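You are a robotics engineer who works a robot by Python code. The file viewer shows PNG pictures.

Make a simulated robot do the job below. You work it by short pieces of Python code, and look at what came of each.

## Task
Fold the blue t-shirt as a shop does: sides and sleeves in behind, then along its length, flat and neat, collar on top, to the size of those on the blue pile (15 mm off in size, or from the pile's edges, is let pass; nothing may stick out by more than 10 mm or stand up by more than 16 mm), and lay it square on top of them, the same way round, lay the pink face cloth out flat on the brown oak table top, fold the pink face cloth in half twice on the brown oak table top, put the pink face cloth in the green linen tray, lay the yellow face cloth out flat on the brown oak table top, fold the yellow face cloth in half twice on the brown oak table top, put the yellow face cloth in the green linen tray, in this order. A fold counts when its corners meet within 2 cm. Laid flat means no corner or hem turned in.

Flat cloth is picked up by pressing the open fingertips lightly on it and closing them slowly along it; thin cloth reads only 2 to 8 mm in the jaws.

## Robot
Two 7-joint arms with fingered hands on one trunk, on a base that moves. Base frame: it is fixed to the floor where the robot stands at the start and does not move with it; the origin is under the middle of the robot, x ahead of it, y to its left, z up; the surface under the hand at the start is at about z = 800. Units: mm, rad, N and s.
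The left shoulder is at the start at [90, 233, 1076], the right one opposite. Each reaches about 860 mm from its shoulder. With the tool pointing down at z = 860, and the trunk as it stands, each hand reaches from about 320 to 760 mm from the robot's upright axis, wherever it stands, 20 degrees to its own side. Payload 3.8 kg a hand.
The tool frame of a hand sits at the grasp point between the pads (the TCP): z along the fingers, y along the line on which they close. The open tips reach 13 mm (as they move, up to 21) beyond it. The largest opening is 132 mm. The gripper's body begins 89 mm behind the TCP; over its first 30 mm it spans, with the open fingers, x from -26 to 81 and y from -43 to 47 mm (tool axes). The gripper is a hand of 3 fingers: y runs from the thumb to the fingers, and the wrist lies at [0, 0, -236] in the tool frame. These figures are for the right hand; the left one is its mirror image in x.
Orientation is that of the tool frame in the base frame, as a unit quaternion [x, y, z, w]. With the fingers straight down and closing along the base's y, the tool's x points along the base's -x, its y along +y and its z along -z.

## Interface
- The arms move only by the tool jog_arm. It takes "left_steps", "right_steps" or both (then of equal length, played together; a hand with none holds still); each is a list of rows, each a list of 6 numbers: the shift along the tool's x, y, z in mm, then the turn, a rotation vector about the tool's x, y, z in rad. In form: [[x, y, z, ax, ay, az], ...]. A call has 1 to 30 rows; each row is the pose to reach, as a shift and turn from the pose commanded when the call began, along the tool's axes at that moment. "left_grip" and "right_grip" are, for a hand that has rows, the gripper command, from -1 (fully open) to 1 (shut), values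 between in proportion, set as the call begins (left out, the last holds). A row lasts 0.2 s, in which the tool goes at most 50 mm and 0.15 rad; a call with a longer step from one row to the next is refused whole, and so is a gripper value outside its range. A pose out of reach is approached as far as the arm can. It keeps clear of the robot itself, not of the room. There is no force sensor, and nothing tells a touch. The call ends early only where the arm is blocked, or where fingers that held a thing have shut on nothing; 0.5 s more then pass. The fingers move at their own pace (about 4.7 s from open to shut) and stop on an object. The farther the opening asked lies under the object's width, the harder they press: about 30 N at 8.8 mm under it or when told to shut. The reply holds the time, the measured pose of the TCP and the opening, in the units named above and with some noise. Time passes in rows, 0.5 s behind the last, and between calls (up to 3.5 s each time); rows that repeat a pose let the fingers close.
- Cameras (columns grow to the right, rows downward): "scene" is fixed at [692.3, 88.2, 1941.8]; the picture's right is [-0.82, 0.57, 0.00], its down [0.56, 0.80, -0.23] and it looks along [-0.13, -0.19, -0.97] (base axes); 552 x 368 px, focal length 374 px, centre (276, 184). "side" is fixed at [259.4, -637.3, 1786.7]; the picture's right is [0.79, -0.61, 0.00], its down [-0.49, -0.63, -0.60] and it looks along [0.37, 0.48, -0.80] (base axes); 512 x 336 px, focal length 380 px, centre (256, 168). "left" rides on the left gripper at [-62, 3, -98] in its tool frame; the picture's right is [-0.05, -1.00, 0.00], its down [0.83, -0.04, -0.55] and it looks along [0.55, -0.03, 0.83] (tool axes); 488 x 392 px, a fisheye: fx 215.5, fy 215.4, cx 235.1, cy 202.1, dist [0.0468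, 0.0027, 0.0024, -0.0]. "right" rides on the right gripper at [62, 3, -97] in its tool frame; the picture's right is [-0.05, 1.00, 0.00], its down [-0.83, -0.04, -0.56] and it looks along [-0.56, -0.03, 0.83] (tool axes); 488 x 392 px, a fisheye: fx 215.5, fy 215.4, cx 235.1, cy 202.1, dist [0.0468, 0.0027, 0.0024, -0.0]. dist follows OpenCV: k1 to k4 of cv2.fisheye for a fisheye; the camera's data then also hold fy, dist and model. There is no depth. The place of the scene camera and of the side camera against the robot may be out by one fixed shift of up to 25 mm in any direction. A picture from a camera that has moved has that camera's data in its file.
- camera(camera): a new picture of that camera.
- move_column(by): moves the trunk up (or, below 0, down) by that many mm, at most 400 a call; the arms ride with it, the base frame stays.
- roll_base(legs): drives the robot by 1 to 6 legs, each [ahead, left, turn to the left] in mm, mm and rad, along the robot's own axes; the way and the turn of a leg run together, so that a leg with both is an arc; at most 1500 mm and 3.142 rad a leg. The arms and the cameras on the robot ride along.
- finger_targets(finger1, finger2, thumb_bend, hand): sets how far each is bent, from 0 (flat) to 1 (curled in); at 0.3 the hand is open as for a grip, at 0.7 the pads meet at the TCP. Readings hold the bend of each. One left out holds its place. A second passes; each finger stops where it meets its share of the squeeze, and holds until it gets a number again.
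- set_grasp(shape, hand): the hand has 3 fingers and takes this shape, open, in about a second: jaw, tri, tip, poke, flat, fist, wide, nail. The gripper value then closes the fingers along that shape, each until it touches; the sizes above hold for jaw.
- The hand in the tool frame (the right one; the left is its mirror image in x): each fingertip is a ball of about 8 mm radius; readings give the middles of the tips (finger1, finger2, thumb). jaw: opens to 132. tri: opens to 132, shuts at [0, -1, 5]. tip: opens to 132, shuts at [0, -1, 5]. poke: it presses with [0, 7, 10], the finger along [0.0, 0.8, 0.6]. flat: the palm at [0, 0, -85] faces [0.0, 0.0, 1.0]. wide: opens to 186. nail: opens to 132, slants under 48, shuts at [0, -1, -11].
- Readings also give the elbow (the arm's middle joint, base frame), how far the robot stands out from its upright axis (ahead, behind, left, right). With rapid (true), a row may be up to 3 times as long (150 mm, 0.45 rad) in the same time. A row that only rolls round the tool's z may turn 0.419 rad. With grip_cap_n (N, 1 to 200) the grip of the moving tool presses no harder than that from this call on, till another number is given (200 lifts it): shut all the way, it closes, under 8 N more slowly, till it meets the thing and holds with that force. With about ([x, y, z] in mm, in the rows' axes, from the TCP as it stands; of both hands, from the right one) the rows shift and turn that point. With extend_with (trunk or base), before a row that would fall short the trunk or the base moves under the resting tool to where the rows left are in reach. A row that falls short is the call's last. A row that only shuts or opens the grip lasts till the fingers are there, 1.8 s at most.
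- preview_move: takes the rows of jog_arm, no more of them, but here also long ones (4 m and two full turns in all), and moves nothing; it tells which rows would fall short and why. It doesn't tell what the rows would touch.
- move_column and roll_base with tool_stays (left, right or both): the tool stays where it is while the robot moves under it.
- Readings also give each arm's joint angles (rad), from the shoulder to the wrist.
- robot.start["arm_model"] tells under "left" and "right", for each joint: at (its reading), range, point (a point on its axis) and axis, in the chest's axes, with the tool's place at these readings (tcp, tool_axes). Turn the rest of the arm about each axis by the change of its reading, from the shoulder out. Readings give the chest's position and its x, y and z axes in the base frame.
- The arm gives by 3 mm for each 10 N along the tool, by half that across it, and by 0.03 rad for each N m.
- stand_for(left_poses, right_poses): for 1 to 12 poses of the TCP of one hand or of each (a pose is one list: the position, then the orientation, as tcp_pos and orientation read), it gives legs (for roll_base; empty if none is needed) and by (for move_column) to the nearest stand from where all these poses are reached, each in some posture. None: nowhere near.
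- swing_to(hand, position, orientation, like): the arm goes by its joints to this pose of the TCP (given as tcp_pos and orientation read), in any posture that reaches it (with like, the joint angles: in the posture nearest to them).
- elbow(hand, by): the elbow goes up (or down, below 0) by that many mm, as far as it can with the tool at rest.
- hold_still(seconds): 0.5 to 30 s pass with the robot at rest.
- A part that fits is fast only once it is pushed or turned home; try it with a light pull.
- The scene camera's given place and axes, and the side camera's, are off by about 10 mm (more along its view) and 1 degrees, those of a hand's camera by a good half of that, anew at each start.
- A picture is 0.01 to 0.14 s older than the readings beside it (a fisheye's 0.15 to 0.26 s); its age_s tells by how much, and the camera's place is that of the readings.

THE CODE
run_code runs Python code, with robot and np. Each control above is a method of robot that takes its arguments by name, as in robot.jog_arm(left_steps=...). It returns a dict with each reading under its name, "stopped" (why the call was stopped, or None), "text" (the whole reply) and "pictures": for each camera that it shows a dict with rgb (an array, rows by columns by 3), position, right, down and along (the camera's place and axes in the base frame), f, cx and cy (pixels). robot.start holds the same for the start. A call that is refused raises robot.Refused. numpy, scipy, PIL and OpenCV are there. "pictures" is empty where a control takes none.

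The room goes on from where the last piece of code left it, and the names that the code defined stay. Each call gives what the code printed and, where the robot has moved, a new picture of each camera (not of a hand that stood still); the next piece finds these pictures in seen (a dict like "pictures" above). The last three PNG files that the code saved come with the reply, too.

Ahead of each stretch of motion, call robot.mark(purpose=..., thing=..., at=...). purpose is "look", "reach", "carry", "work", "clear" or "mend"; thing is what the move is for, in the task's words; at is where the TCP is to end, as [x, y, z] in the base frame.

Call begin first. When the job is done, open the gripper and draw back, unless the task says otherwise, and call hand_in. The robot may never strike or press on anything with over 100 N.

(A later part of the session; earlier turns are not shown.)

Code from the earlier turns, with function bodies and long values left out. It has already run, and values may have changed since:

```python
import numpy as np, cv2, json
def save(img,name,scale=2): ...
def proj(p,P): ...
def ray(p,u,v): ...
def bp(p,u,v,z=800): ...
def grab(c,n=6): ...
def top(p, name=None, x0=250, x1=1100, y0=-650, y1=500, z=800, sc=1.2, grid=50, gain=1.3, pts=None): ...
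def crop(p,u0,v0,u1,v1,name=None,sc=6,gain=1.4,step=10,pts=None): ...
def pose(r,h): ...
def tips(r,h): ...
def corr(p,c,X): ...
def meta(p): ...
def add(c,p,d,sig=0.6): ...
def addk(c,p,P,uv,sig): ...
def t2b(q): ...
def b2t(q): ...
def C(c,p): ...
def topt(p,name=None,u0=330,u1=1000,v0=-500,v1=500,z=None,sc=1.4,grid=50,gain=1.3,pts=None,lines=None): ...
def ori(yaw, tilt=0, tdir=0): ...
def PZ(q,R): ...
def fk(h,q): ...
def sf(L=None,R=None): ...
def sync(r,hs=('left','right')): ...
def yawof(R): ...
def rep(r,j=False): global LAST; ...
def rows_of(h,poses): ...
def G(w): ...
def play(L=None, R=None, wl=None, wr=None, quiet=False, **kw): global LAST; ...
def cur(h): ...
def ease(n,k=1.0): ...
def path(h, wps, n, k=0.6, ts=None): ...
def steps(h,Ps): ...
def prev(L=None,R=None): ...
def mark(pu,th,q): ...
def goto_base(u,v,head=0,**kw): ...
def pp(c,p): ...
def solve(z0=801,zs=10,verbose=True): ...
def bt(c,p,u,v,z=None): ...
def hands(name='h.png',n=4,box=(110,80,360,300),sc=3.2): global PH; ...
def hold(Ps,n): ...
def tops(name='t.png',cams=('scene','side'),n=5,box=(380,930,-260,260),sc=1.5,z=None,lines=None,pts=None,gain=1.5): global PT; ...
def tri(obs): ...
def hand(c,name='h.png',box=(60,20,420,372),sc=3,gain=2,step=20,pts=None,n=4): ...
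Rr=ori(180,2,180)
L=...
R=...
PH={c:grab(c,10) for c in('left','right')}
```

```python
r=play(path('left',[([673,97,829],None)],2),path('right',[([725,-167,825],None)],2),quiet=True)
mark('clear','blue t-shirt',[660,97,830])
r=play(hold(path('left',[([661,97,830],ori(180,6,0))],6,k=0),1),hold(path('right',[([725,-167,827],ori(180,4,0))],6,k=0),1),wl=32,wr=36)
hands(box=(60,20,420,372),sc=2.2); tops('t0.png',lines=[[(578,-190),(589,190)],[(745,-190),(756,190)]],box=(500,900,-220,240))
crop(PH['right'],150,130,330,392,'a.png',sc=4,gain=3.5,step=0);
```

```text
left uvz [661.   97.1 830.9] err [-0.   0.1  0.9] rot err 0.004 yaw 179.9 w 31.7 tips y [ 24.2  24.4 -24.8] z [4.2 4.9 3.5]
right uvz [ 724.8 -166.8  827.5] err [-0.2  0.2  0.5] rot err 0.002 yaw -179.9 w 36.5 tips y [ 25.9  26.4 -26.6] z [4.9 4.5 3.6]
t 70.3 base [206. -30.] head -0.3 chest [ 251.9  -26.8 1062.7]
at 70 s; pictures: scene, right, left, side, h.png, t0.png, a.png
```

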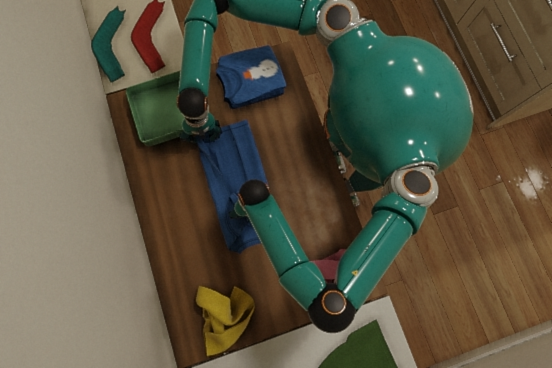

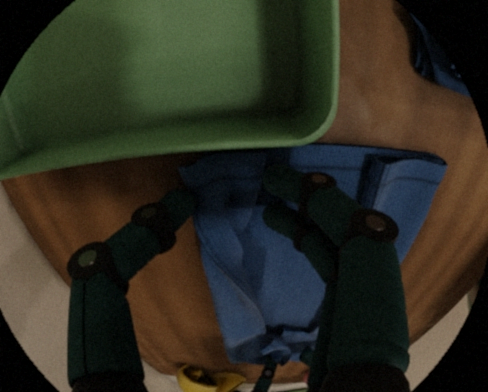

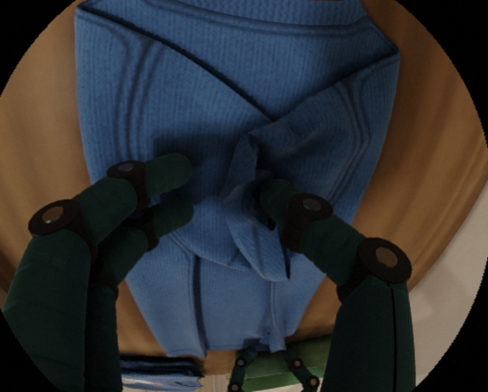

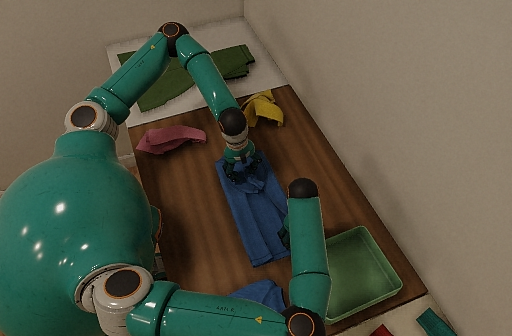

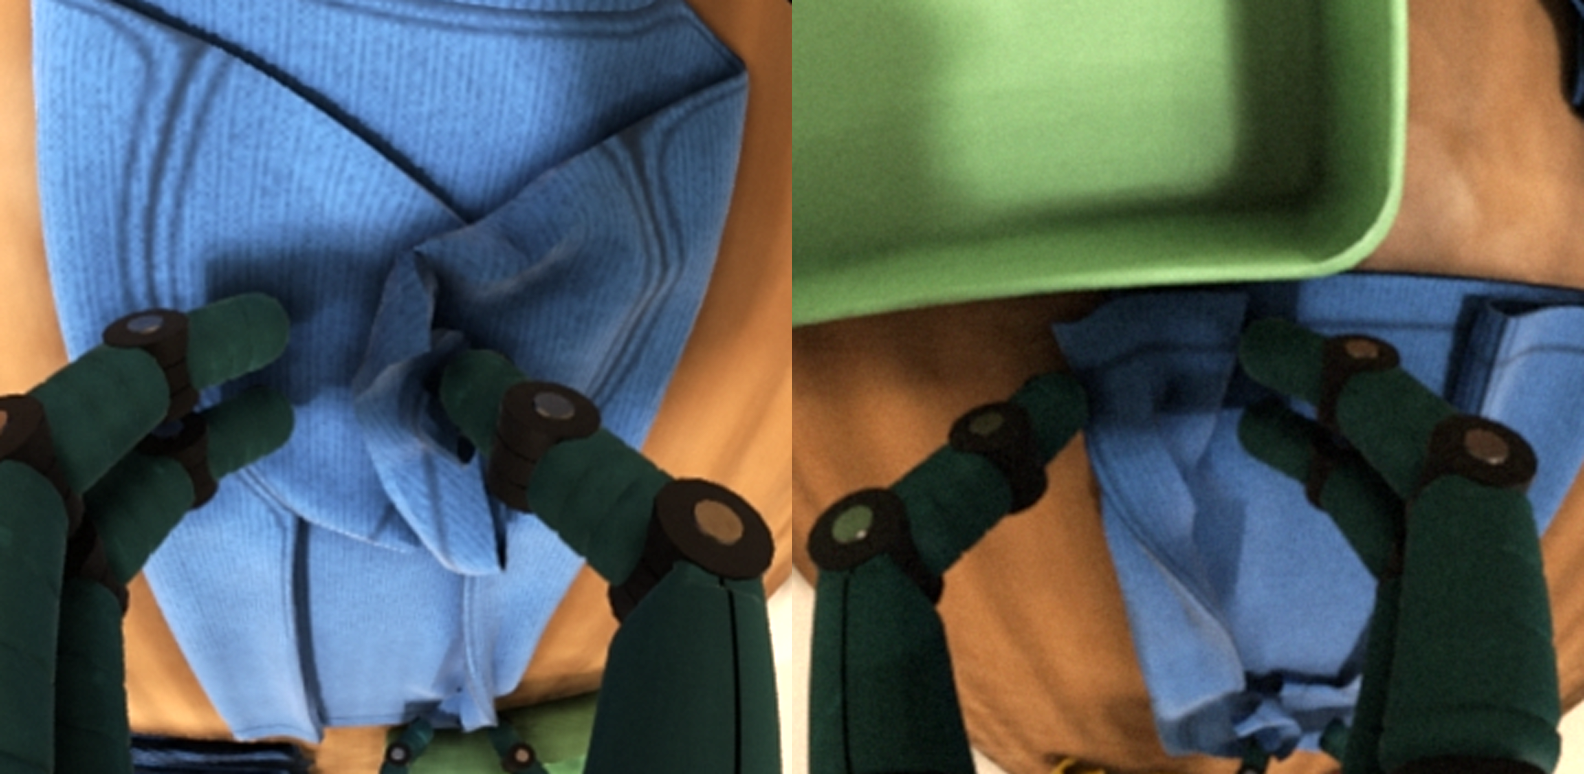

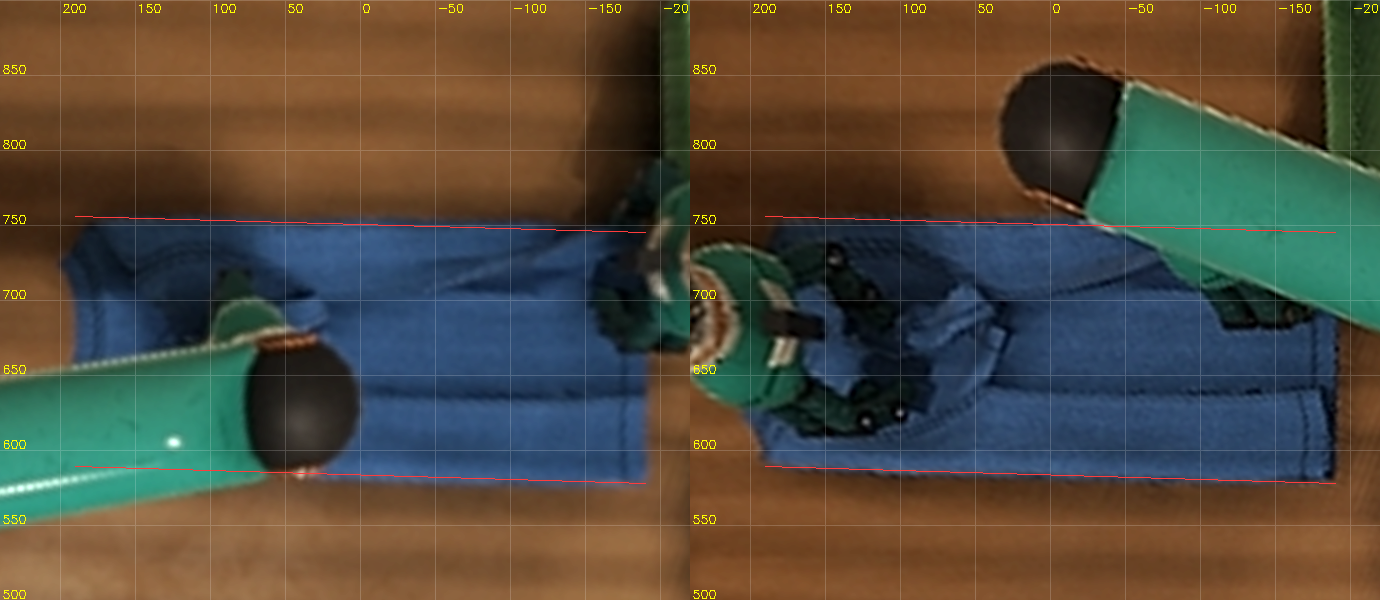

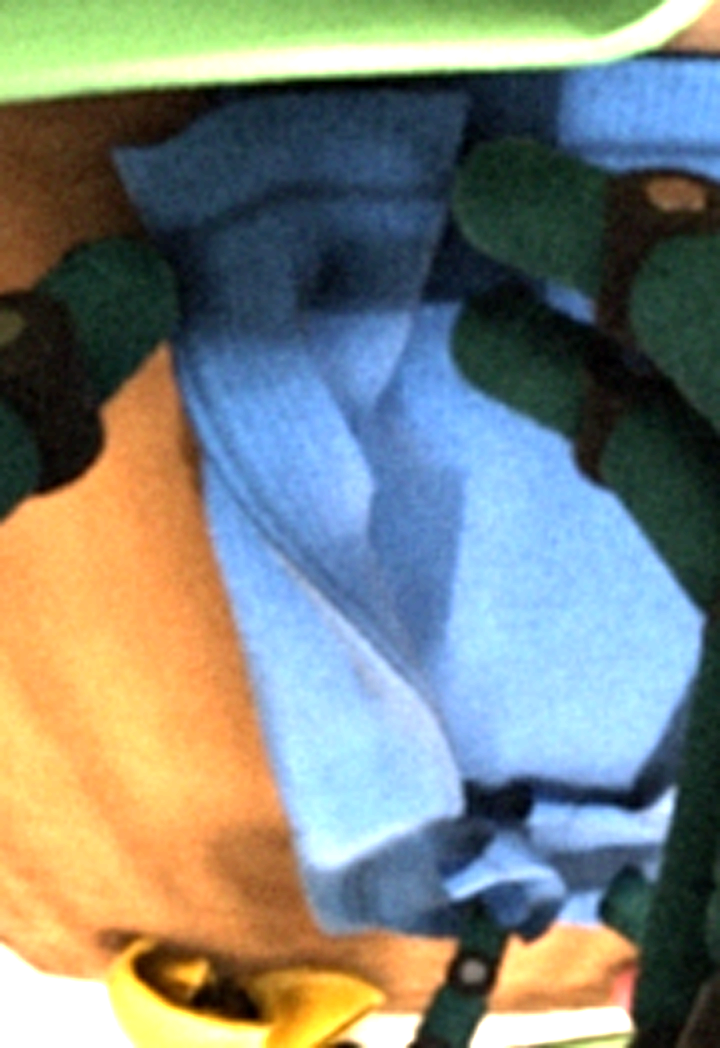

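```python
PH={c:grab(c,10) for c in('left','right')}; PT={c:grab(c,10) for c in('scene','side')}
crop(PH['left'],200,100,320,380,'a.png',sc=4.5,gain=2.4,step=10)
crop(PH['right'],150,130,330,392,'b.png',sc=4.5,gain=3.5,step=10)
crop(PT['side'],210,150,310,270,'c.png',sc=9,gain=2.4,step=10)
for z in(803,808,813,818): print(z,bt('right',PH['right'],178.5,168,z),bt('right',PH['right'],190,225,z),bt('right',PH['right'],201,245,z),bt('right',PH['right'],266,155,z))
```

```text
803 [ 757.1 -177.9  803. ] [ 757.6 -132.3  803. ] [ 752.5 -111.8  803. ] [ 703.7 -184.5  803. ]
808 [ 755.2 -180.2  808. ] [ 755.6 -136.5  808. ] [ 750.7 -116.9  808. ] [ 704.1 -186.4  808. ]
813 [ 753.3 -182.4  813. ] [ 753.7 -140.7  813. ] [ 749.  -121.9  813. ] [ 704.4 -188.4  813. ]
818 [ 751.3 -184.7  818. ] [ 751.7 -144.9  818. ] [ 747.3 -127.   818. ] [ 704.8 -190.4  818. ]
at 70 s; pictures: a.png, b.png, c.png
```

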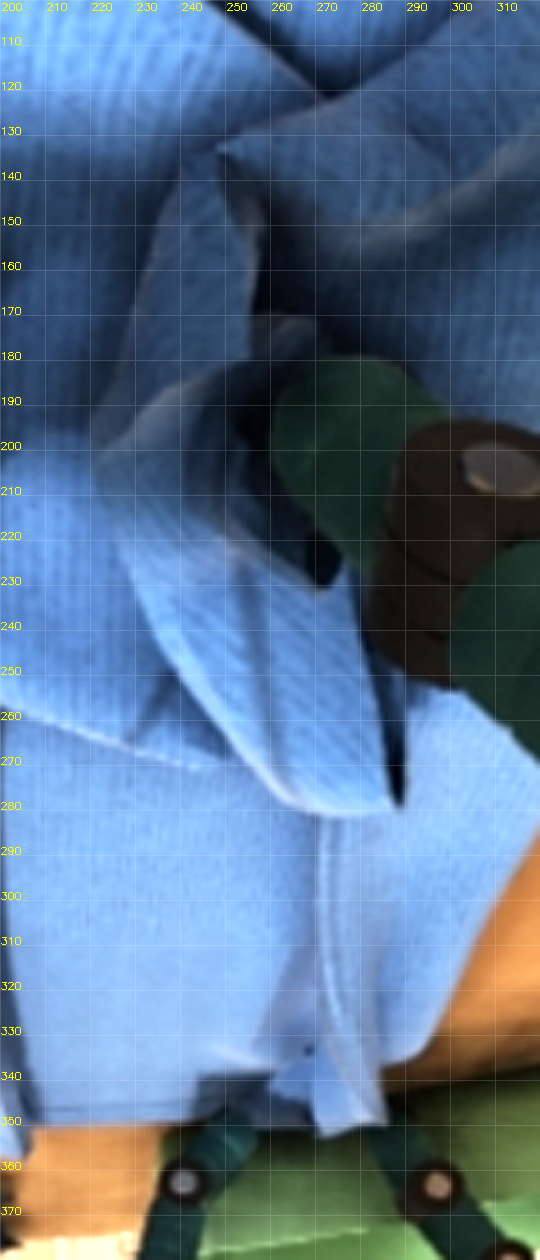

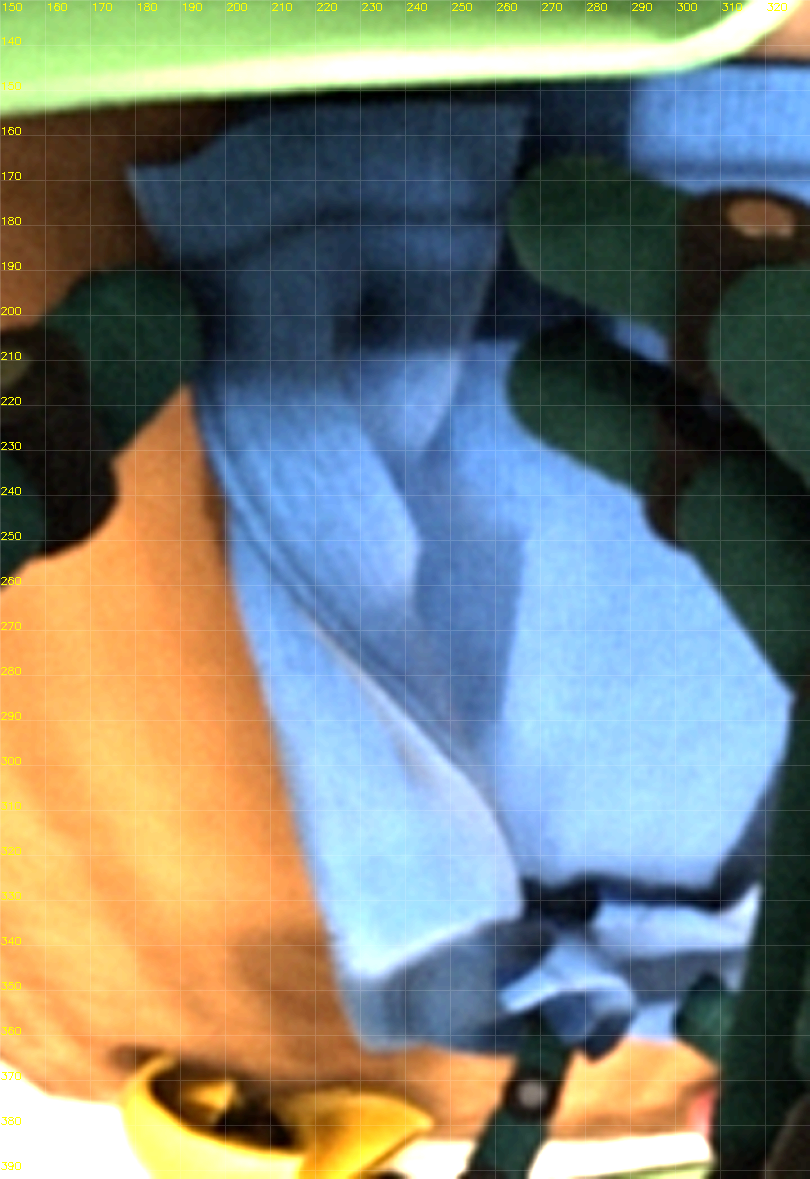

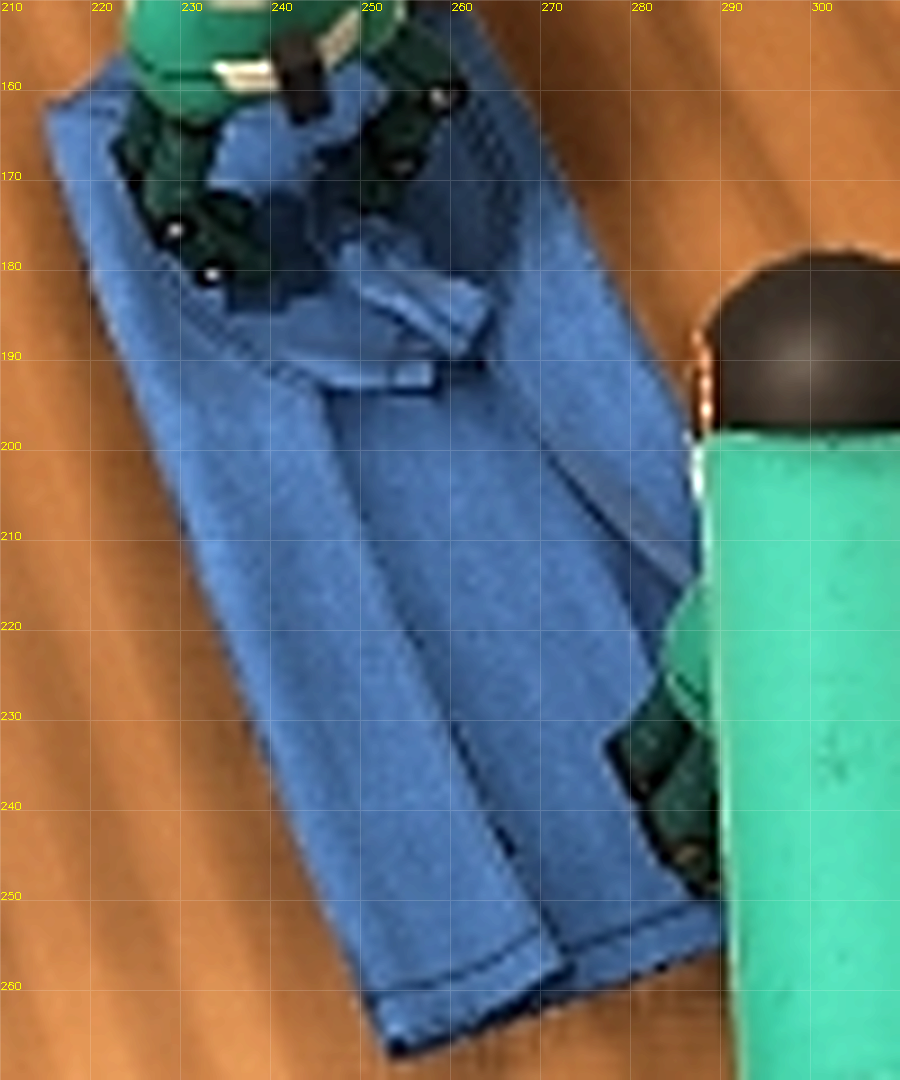

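```python
print('hem corner',b2t(tri([('right',PH['right'],(178.5,167)),('left',PH['left'],(286,350))])))
print('hem Z',b2t(tri([('right',PH['right'],(266,155)),('left',PH['left'],(243,338))])))
print('cuff low',b2t(tri([('left',PH['left'],(288,280)),('side',PT['side'],(264,184))])),b2t(tri([('left',PH['left'],(288,280)),('right',PH['right'],(261,350))])))
print('ridge',b2t(tri([('left',PH['left'],(222,203)),('right',PH['right'],(291,355))])))
for uv in[(248,133),(222,203),(272,231),(268,173),(288,280)]:
    print(uv,[bt('left',PH['left'],*uv,z) for z in(808,815,822)])
print([bt('left',PH['left'],293,333,z) for z in(803,808)])
```

```text
hem corner [ 754.5 -184.5  819.1]
hem Z [ 698.9 -180.9  792.8]
cuff low [701.9  34.1 835.2] [702.2  34.9 835.9]
ridge [658.   91.2 826.4]
(248, 133) [array([672.9, 122.2, 808. ]), array([671.7, 124.2, 815. ]), array([670.5, 126.1, 822. ])]
(222, 203) [array([660.4,  78.9, 808. ]), array([660. ,  83.7, 815. ]), array([659.6,  88.4, 822. ])]
(272, 231) [array([695.3,  54.8, 808. ]), array([692.6,  61.1, 815. ]), array([690. ,  67.4, 822. ])]
(268, 173) [array([686.3,  99.2, 808. ]), array([684.2, 102.6, 815. ]), array([682.1, 106. , 822. ])]
(288, 280) [array([720.8,  -6.5, 808. ]), array([716.4,   3.8, 815. ]), array([712.1,  14.1, 822. ])]
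[array([ 766.9, -159.6,  803. ]), array([ 761.9, -145.8,  808. ])]
at 70 s; pictures: none, as the robot has not moved
```

```python
mark('mend','blue t-shirt',[745,-168,820])
R=path('right',[([738,-168,832],ori(180,8,180)),([747,-168,827],ori(180,15,180)),([745,-168,820],None)],10,ts=[0,1,2,3])
L=path('left',[([666,95,829],ori(180,6,180)),([650,92,828],ori(180,10,180)),([612,88,828],None)],10,ts=[0,1,1.7,3],k=0.3)
r=play(L,R,wr=18,grip_cap_n=8)
hands(box=(60,20,420,372),sc=2.2)
crop(PH['right'],150,130,330,392,'b.png',sc=4,gain=3.5,step=0);
```

```text
left uvz [611.8  88.9 828.3] err [-0.2  0.9  0.3] rot err 0.004 yaw 179.9 w 31.7 tips y [ 24.2  24.4 -24.8] z [4.2 4.9 3.5]
right uvz [ 744.5 -168.1  820.3] err [-0.5 -0.1  0.3] rot err 0.003 yaw -179.9 w 16.9 tips y [ 17.3  17.  -17.2] z [5.  6.3 4.5]
t 72.8 base [205.9 -30. ] head -0.3 chest [ 251.3  -26.6 1064.4]
at 73 s; pictures: scene, right, left, side, h.png, b.png
```

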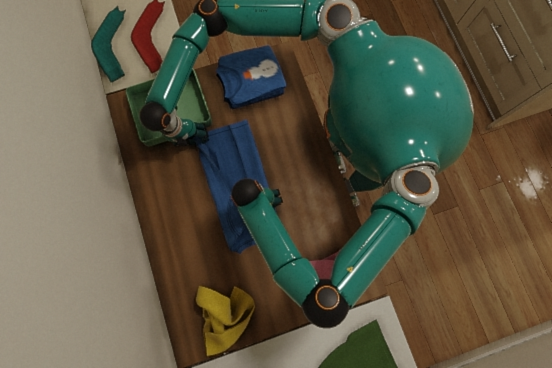

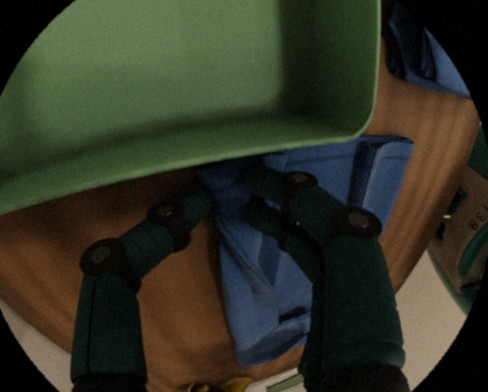

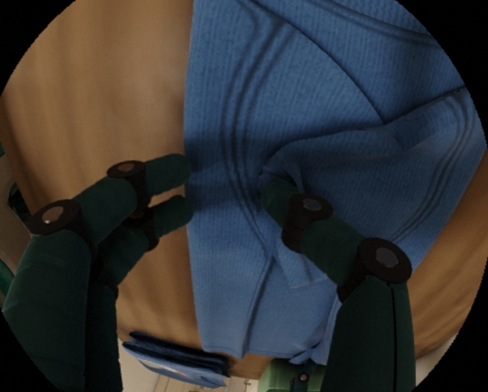

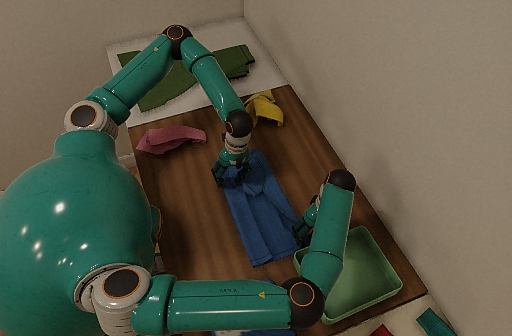

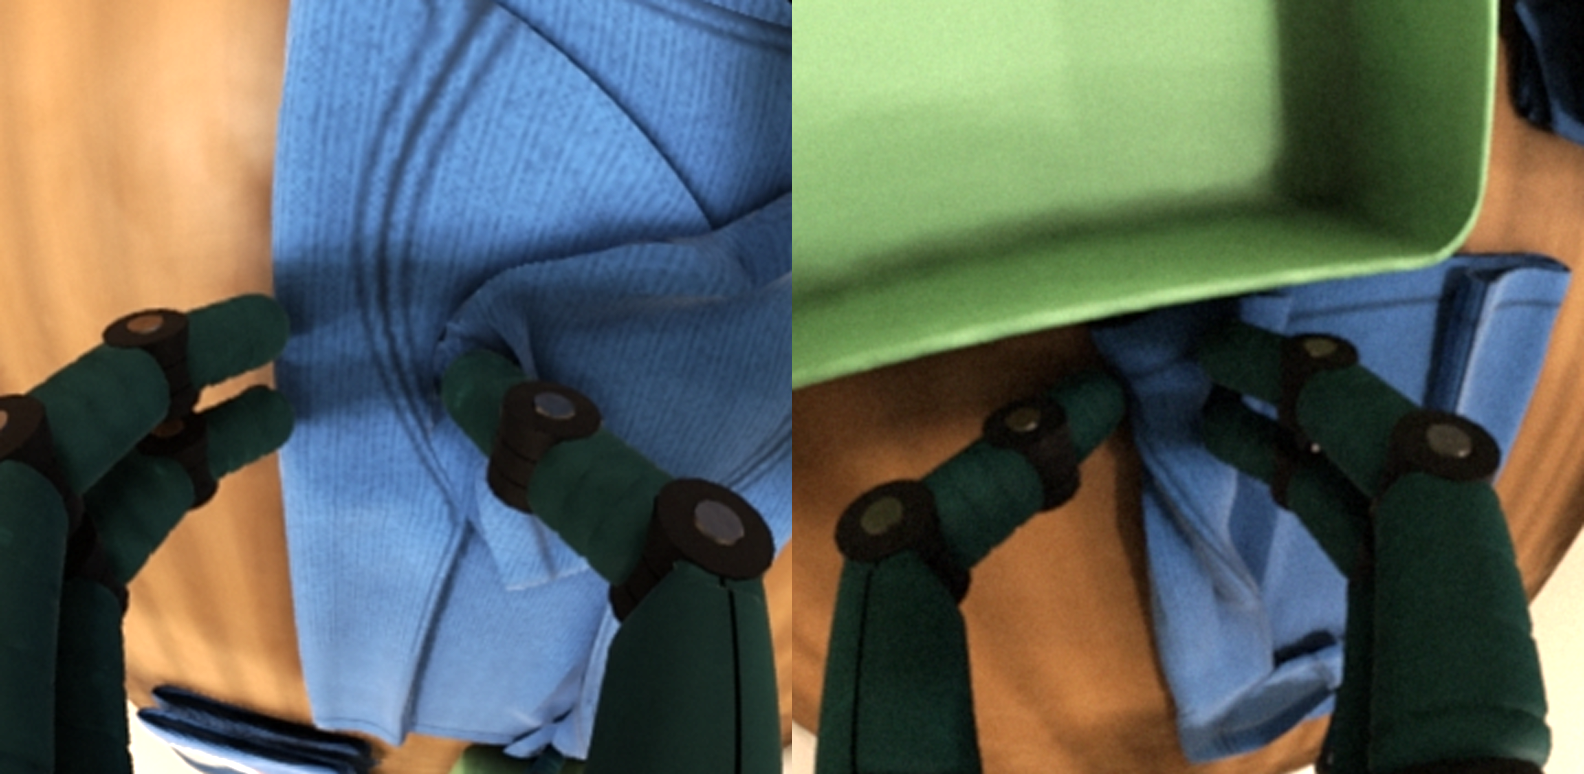

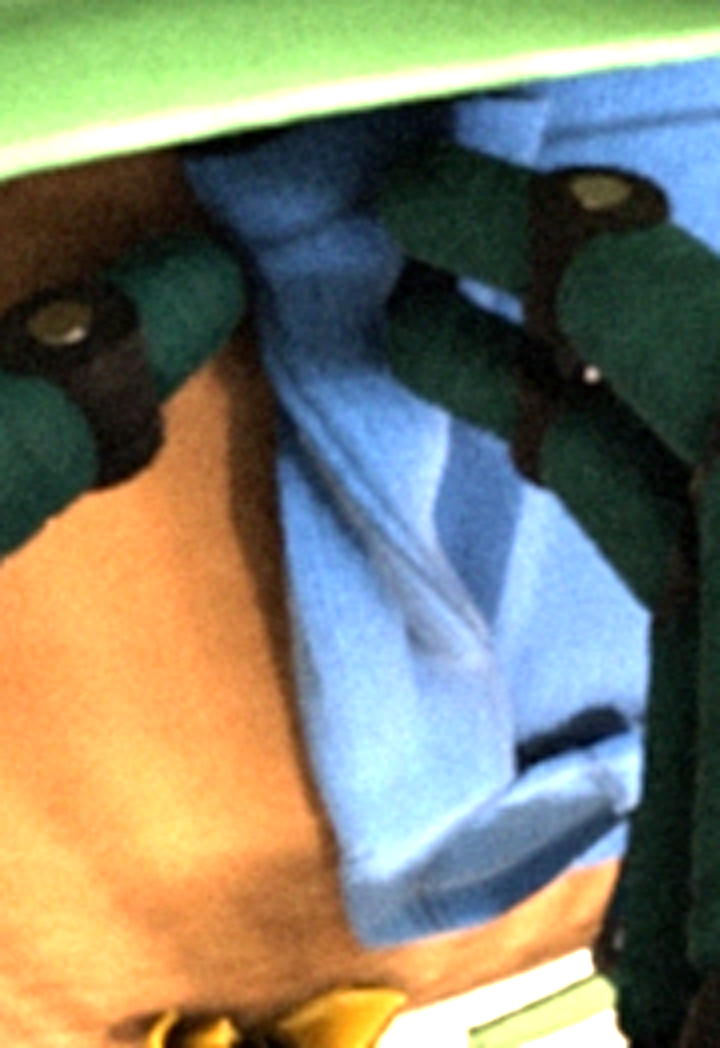

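```python
L=path('left',[([598,88,829],None),([585,95,860],None)],6,k=0.3)
R=hold(path('right',[([740,-168,821],None)],3,k=0),3)
r=play(L,R,wr=0,grip_cap_n=8)
r=play(R=path('right',[([738,-168,838],ori(180,5,180))],3))
hands(box=(60,20,420,372),sc=2.2)
crop(PH['right'],150,130,330,392,'b.png',sc=4,gain=3.5,step=0); tops('t0.png',lines=[[(578,-190),(589,190)],[(745,-190),(756,190)]],box=(500,900,-220,240))
```

```text
left uvz [585.   95.3 860.4] err [-0.   0.3  0.4] rot err 0.004 yaw 179.9 w 31.7 tips y [ 24.2  24.4 -24.8] z [4.2 4.9 3.5]
right uvz [ 740.2 -167.9  821.3] err [0.2 0.1 0.3] rot err 0.002 yaw 180.0 w 0.0 tips y [ 6.3  5.7 -6.1] z [6.4 6.3 4.5]
t 74.5 base [206.  -30.1] head -0.3 chest [ 251.4  -26.7 1064.4]
left uvz [584.9  95.4 860.2] err [-0.1  0.4  0.2] rot err 0.004 yaw 179.9 w 31.7 tips y [ 24.2  24.4 -24.8] z [4.2 4.9 3.5]
right uvz [ 737.7 -167.7  838.3] err [-0.3  0.3  0.3] rot err 0.002 yaw -179.9 w 0.0 tips y [ 6.3  4.8 -6.1] z [6.4 6.3 4.5]
t 75.5 base [206. -30.] head -0.3 chest [ 251.4  -26.7 1064.4]
at 75 s; pictures: scene, right, left, side, h.png, b.png, t0.png
```

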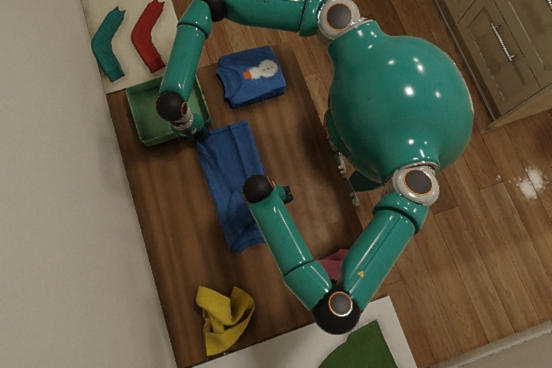

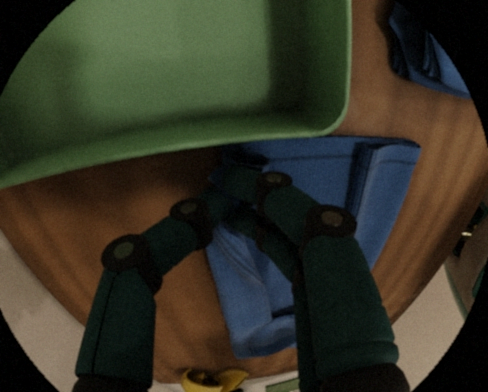

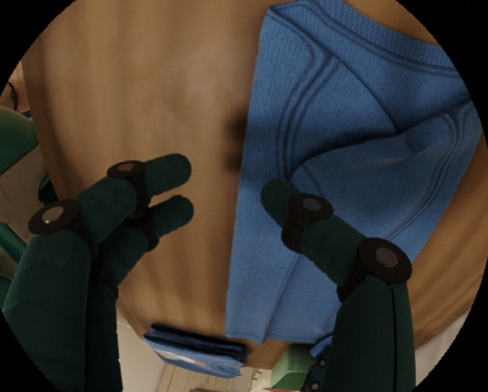

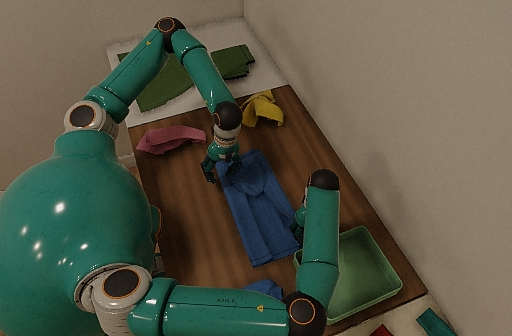

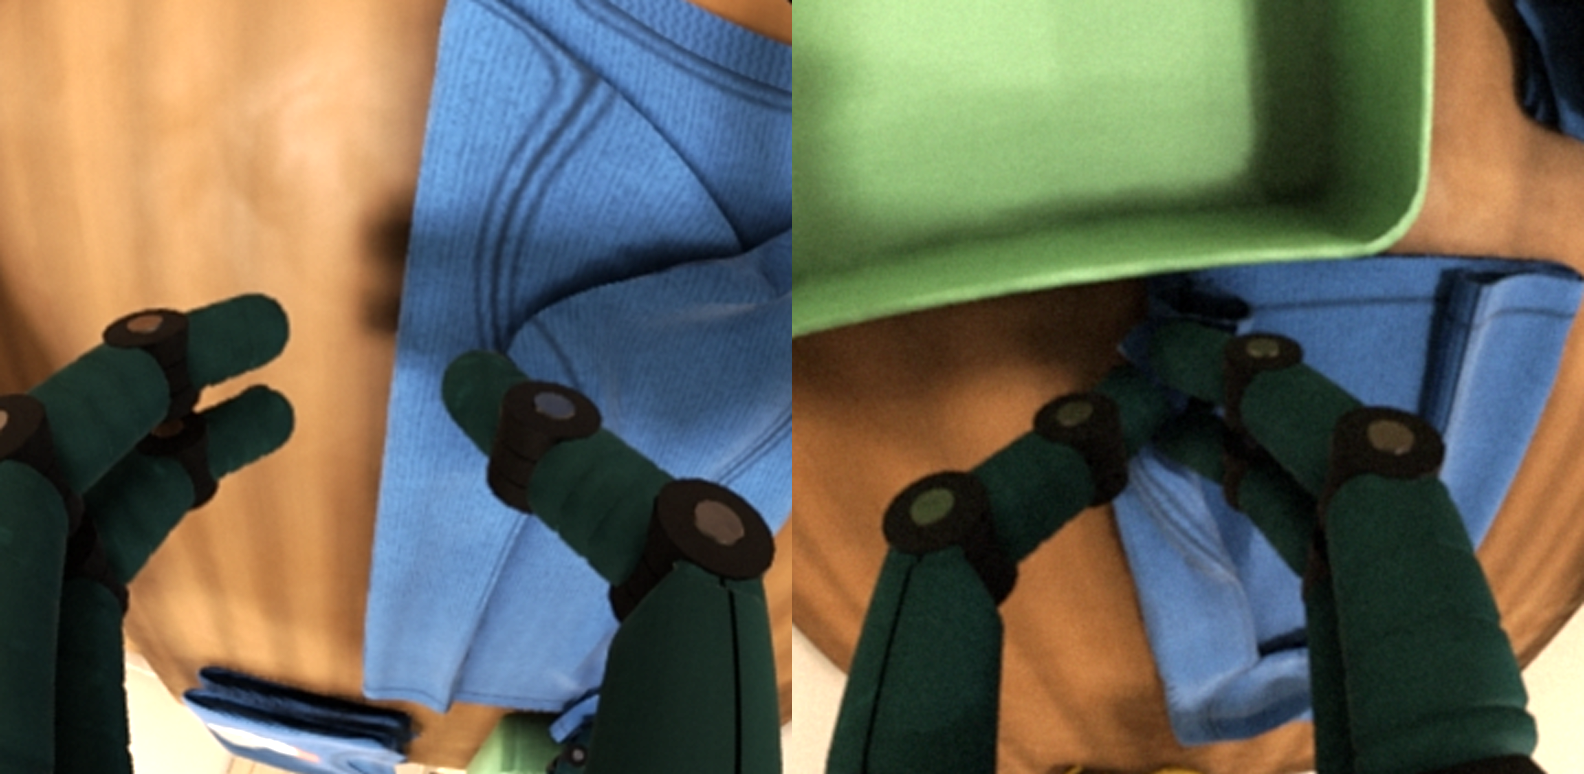

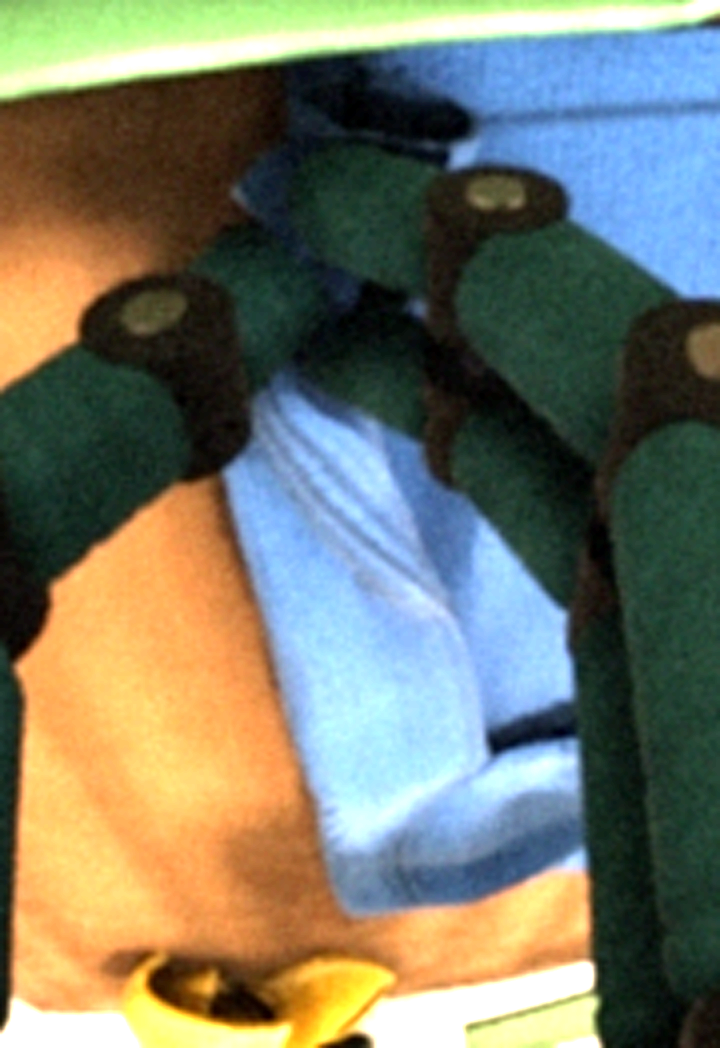

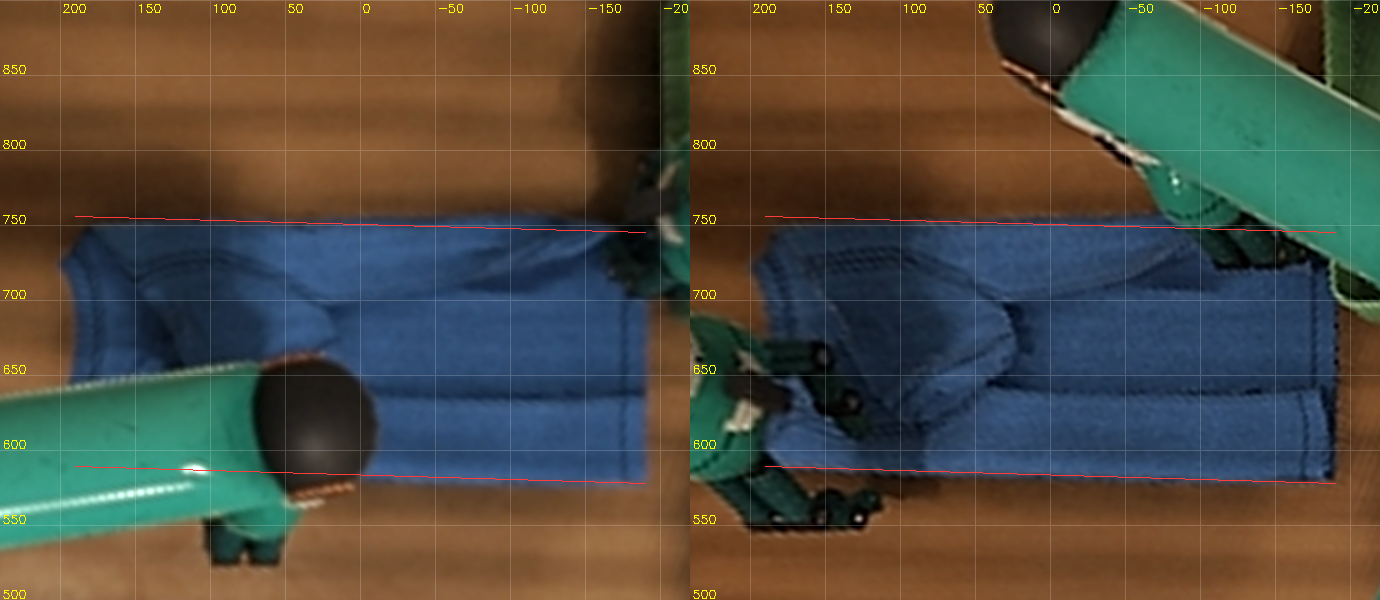

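```python
mark('work','blue t-shirt',[703,-168,823])
r=play(R=path('right',[([738,-168,850],ori(180)),([718,-168,840],ori(180,8,0)),([703,-168,823],ori(180,16,0))],8))
hands(box=(60,20,420,372),sc=2.2)
crop(PH['right'],130,130,330,392,'b.png',sc=4,gain=3.5,step=0); tops('t0.png',lines=[[(578,-190),(589,190)],[(745,-190),(756,190)]],box=(500,900,-220,240))
```

```text
left uvz [584.9  95.3 860.3] err [-0.1  0.3  0.3] rot err 0.004 yaw 179.9 w 31.7 tips y [ 24.2  24.4 -24.8] z [4.2 4.9 3.5]
right uvz [ 703.2 -168.   823.7] err [0.2 0.  0.7] rot err 0.003 yaw -180.0 w 0.0 tips y [ 4.6  4.8 -6.1] z [6.  6.3 4.5]
t 77.5 base [206.  -30.1] head -0.3 chest [ 251.6  -26.7 1063.2]
at 78 s; pictures: scene, right, side, h.png, b.png, t0.png
```

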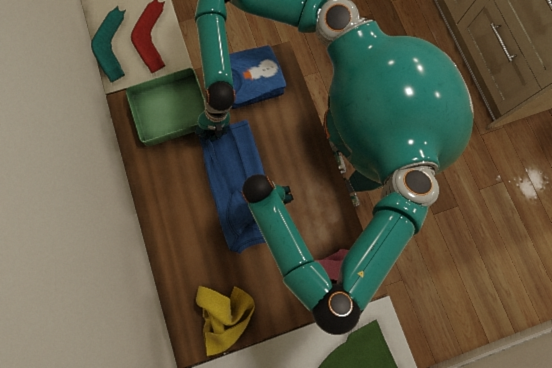

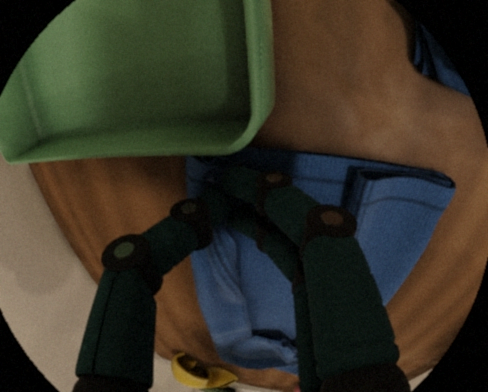

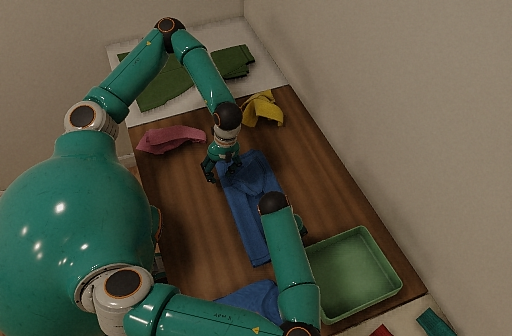

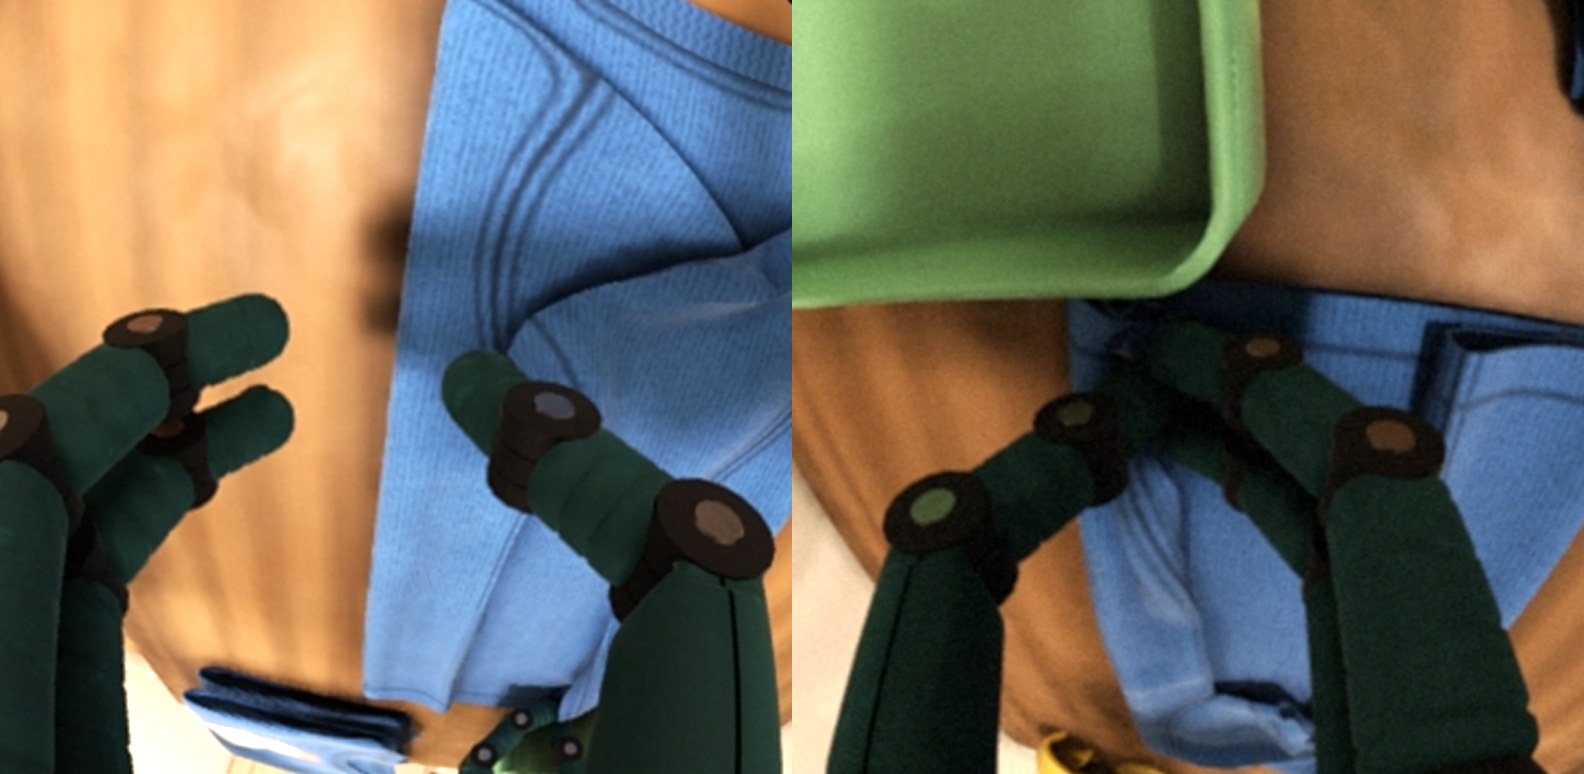

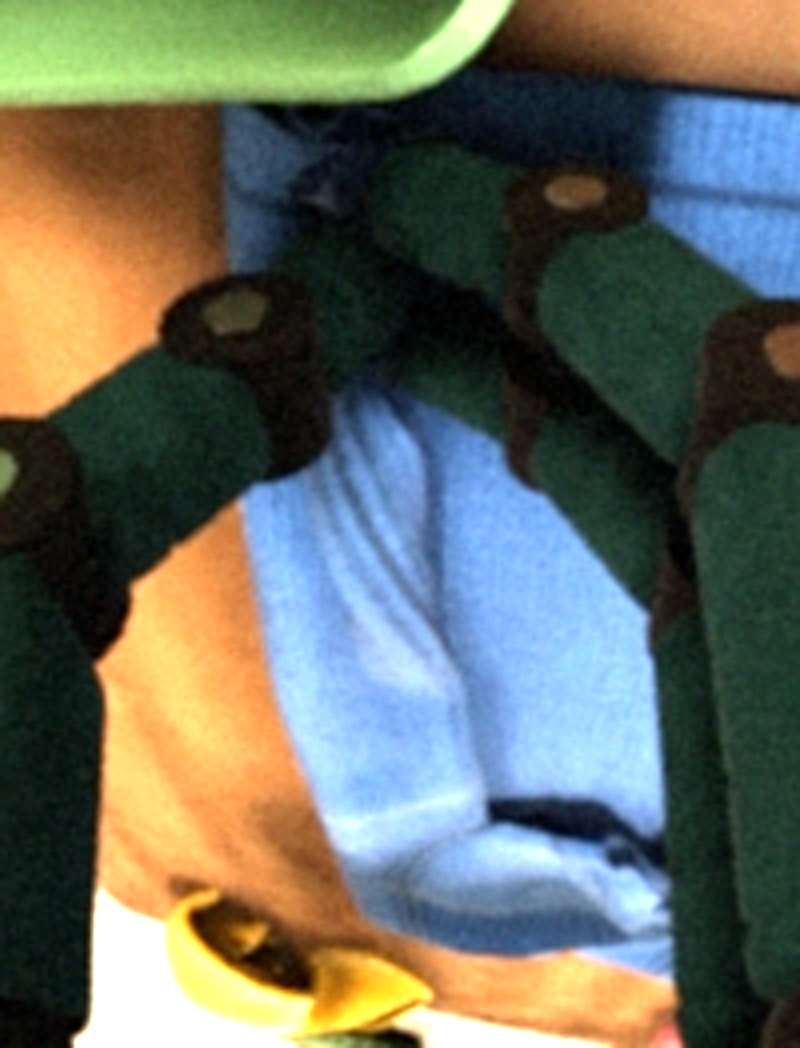

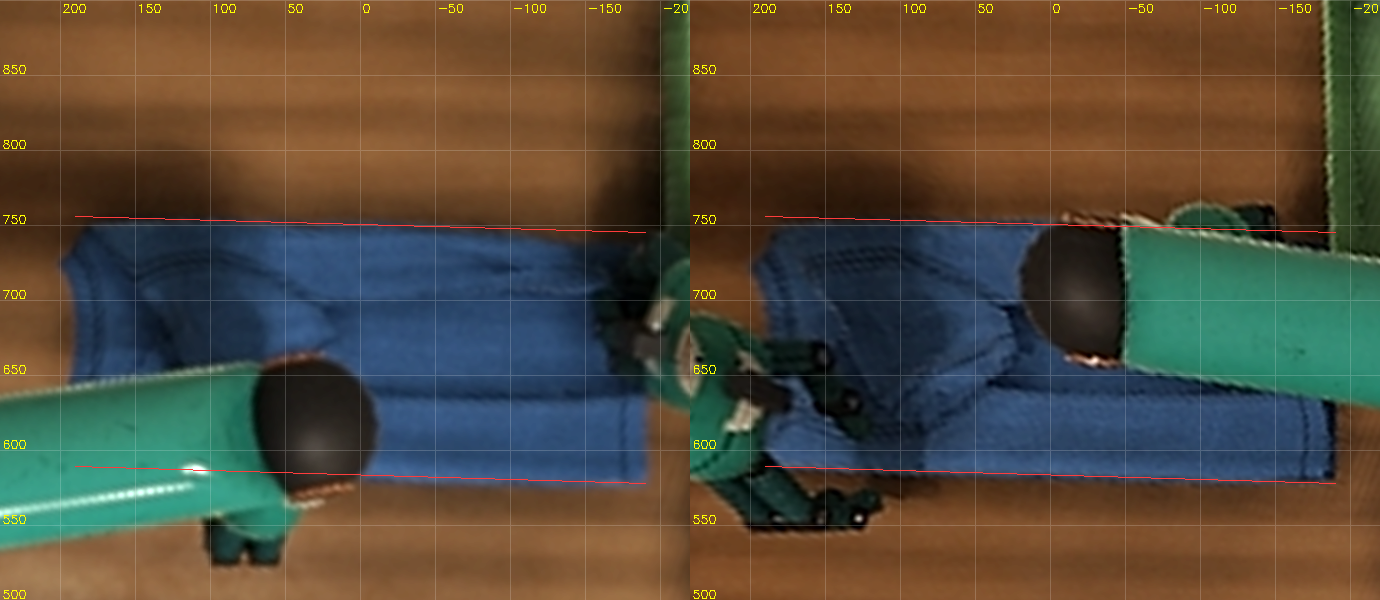

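```python
mark('clear','blue t-shirt',[700,-168,825])
r=play(R=path('right',[([712,-168,824],ori(180,14,0))],2),quiet=True)
r=play(R=hold(path('right',[([701,-168,826],ori(180,0,0))],6,k=0),1),wr=34)
hand('right','b.png',box=(130,130,330,392),sc=4,gain=3.5,step=0); tops('t0.png',lines=[[(578,-190),(589,190)],[(745,-190),(756,190)]],box=(500,900,-220,240))
```

```text
left uvz [585.   95.4 860.2] err [0.  0.4 0.2] rot err 0.004 yaw 179.9 w 31.7 tips y [ 24.2  24.4 -24.8] z [4.2 4.9 3.5]
right uvz [ 701.1 -167.7  826.2] err [0.1 0.3 0.2] rot err 0.004 yaw -179.8 w 34.4 tips y [ 24.9  25.7 -26.1] z [5.1 4.8 3.9]
t 79.7 base [206. -30.] head -0.3 chest [ 251.9  -26.5 1063.2]
at 80 s; pictures: scene, right, side, b.png, t0.png
```

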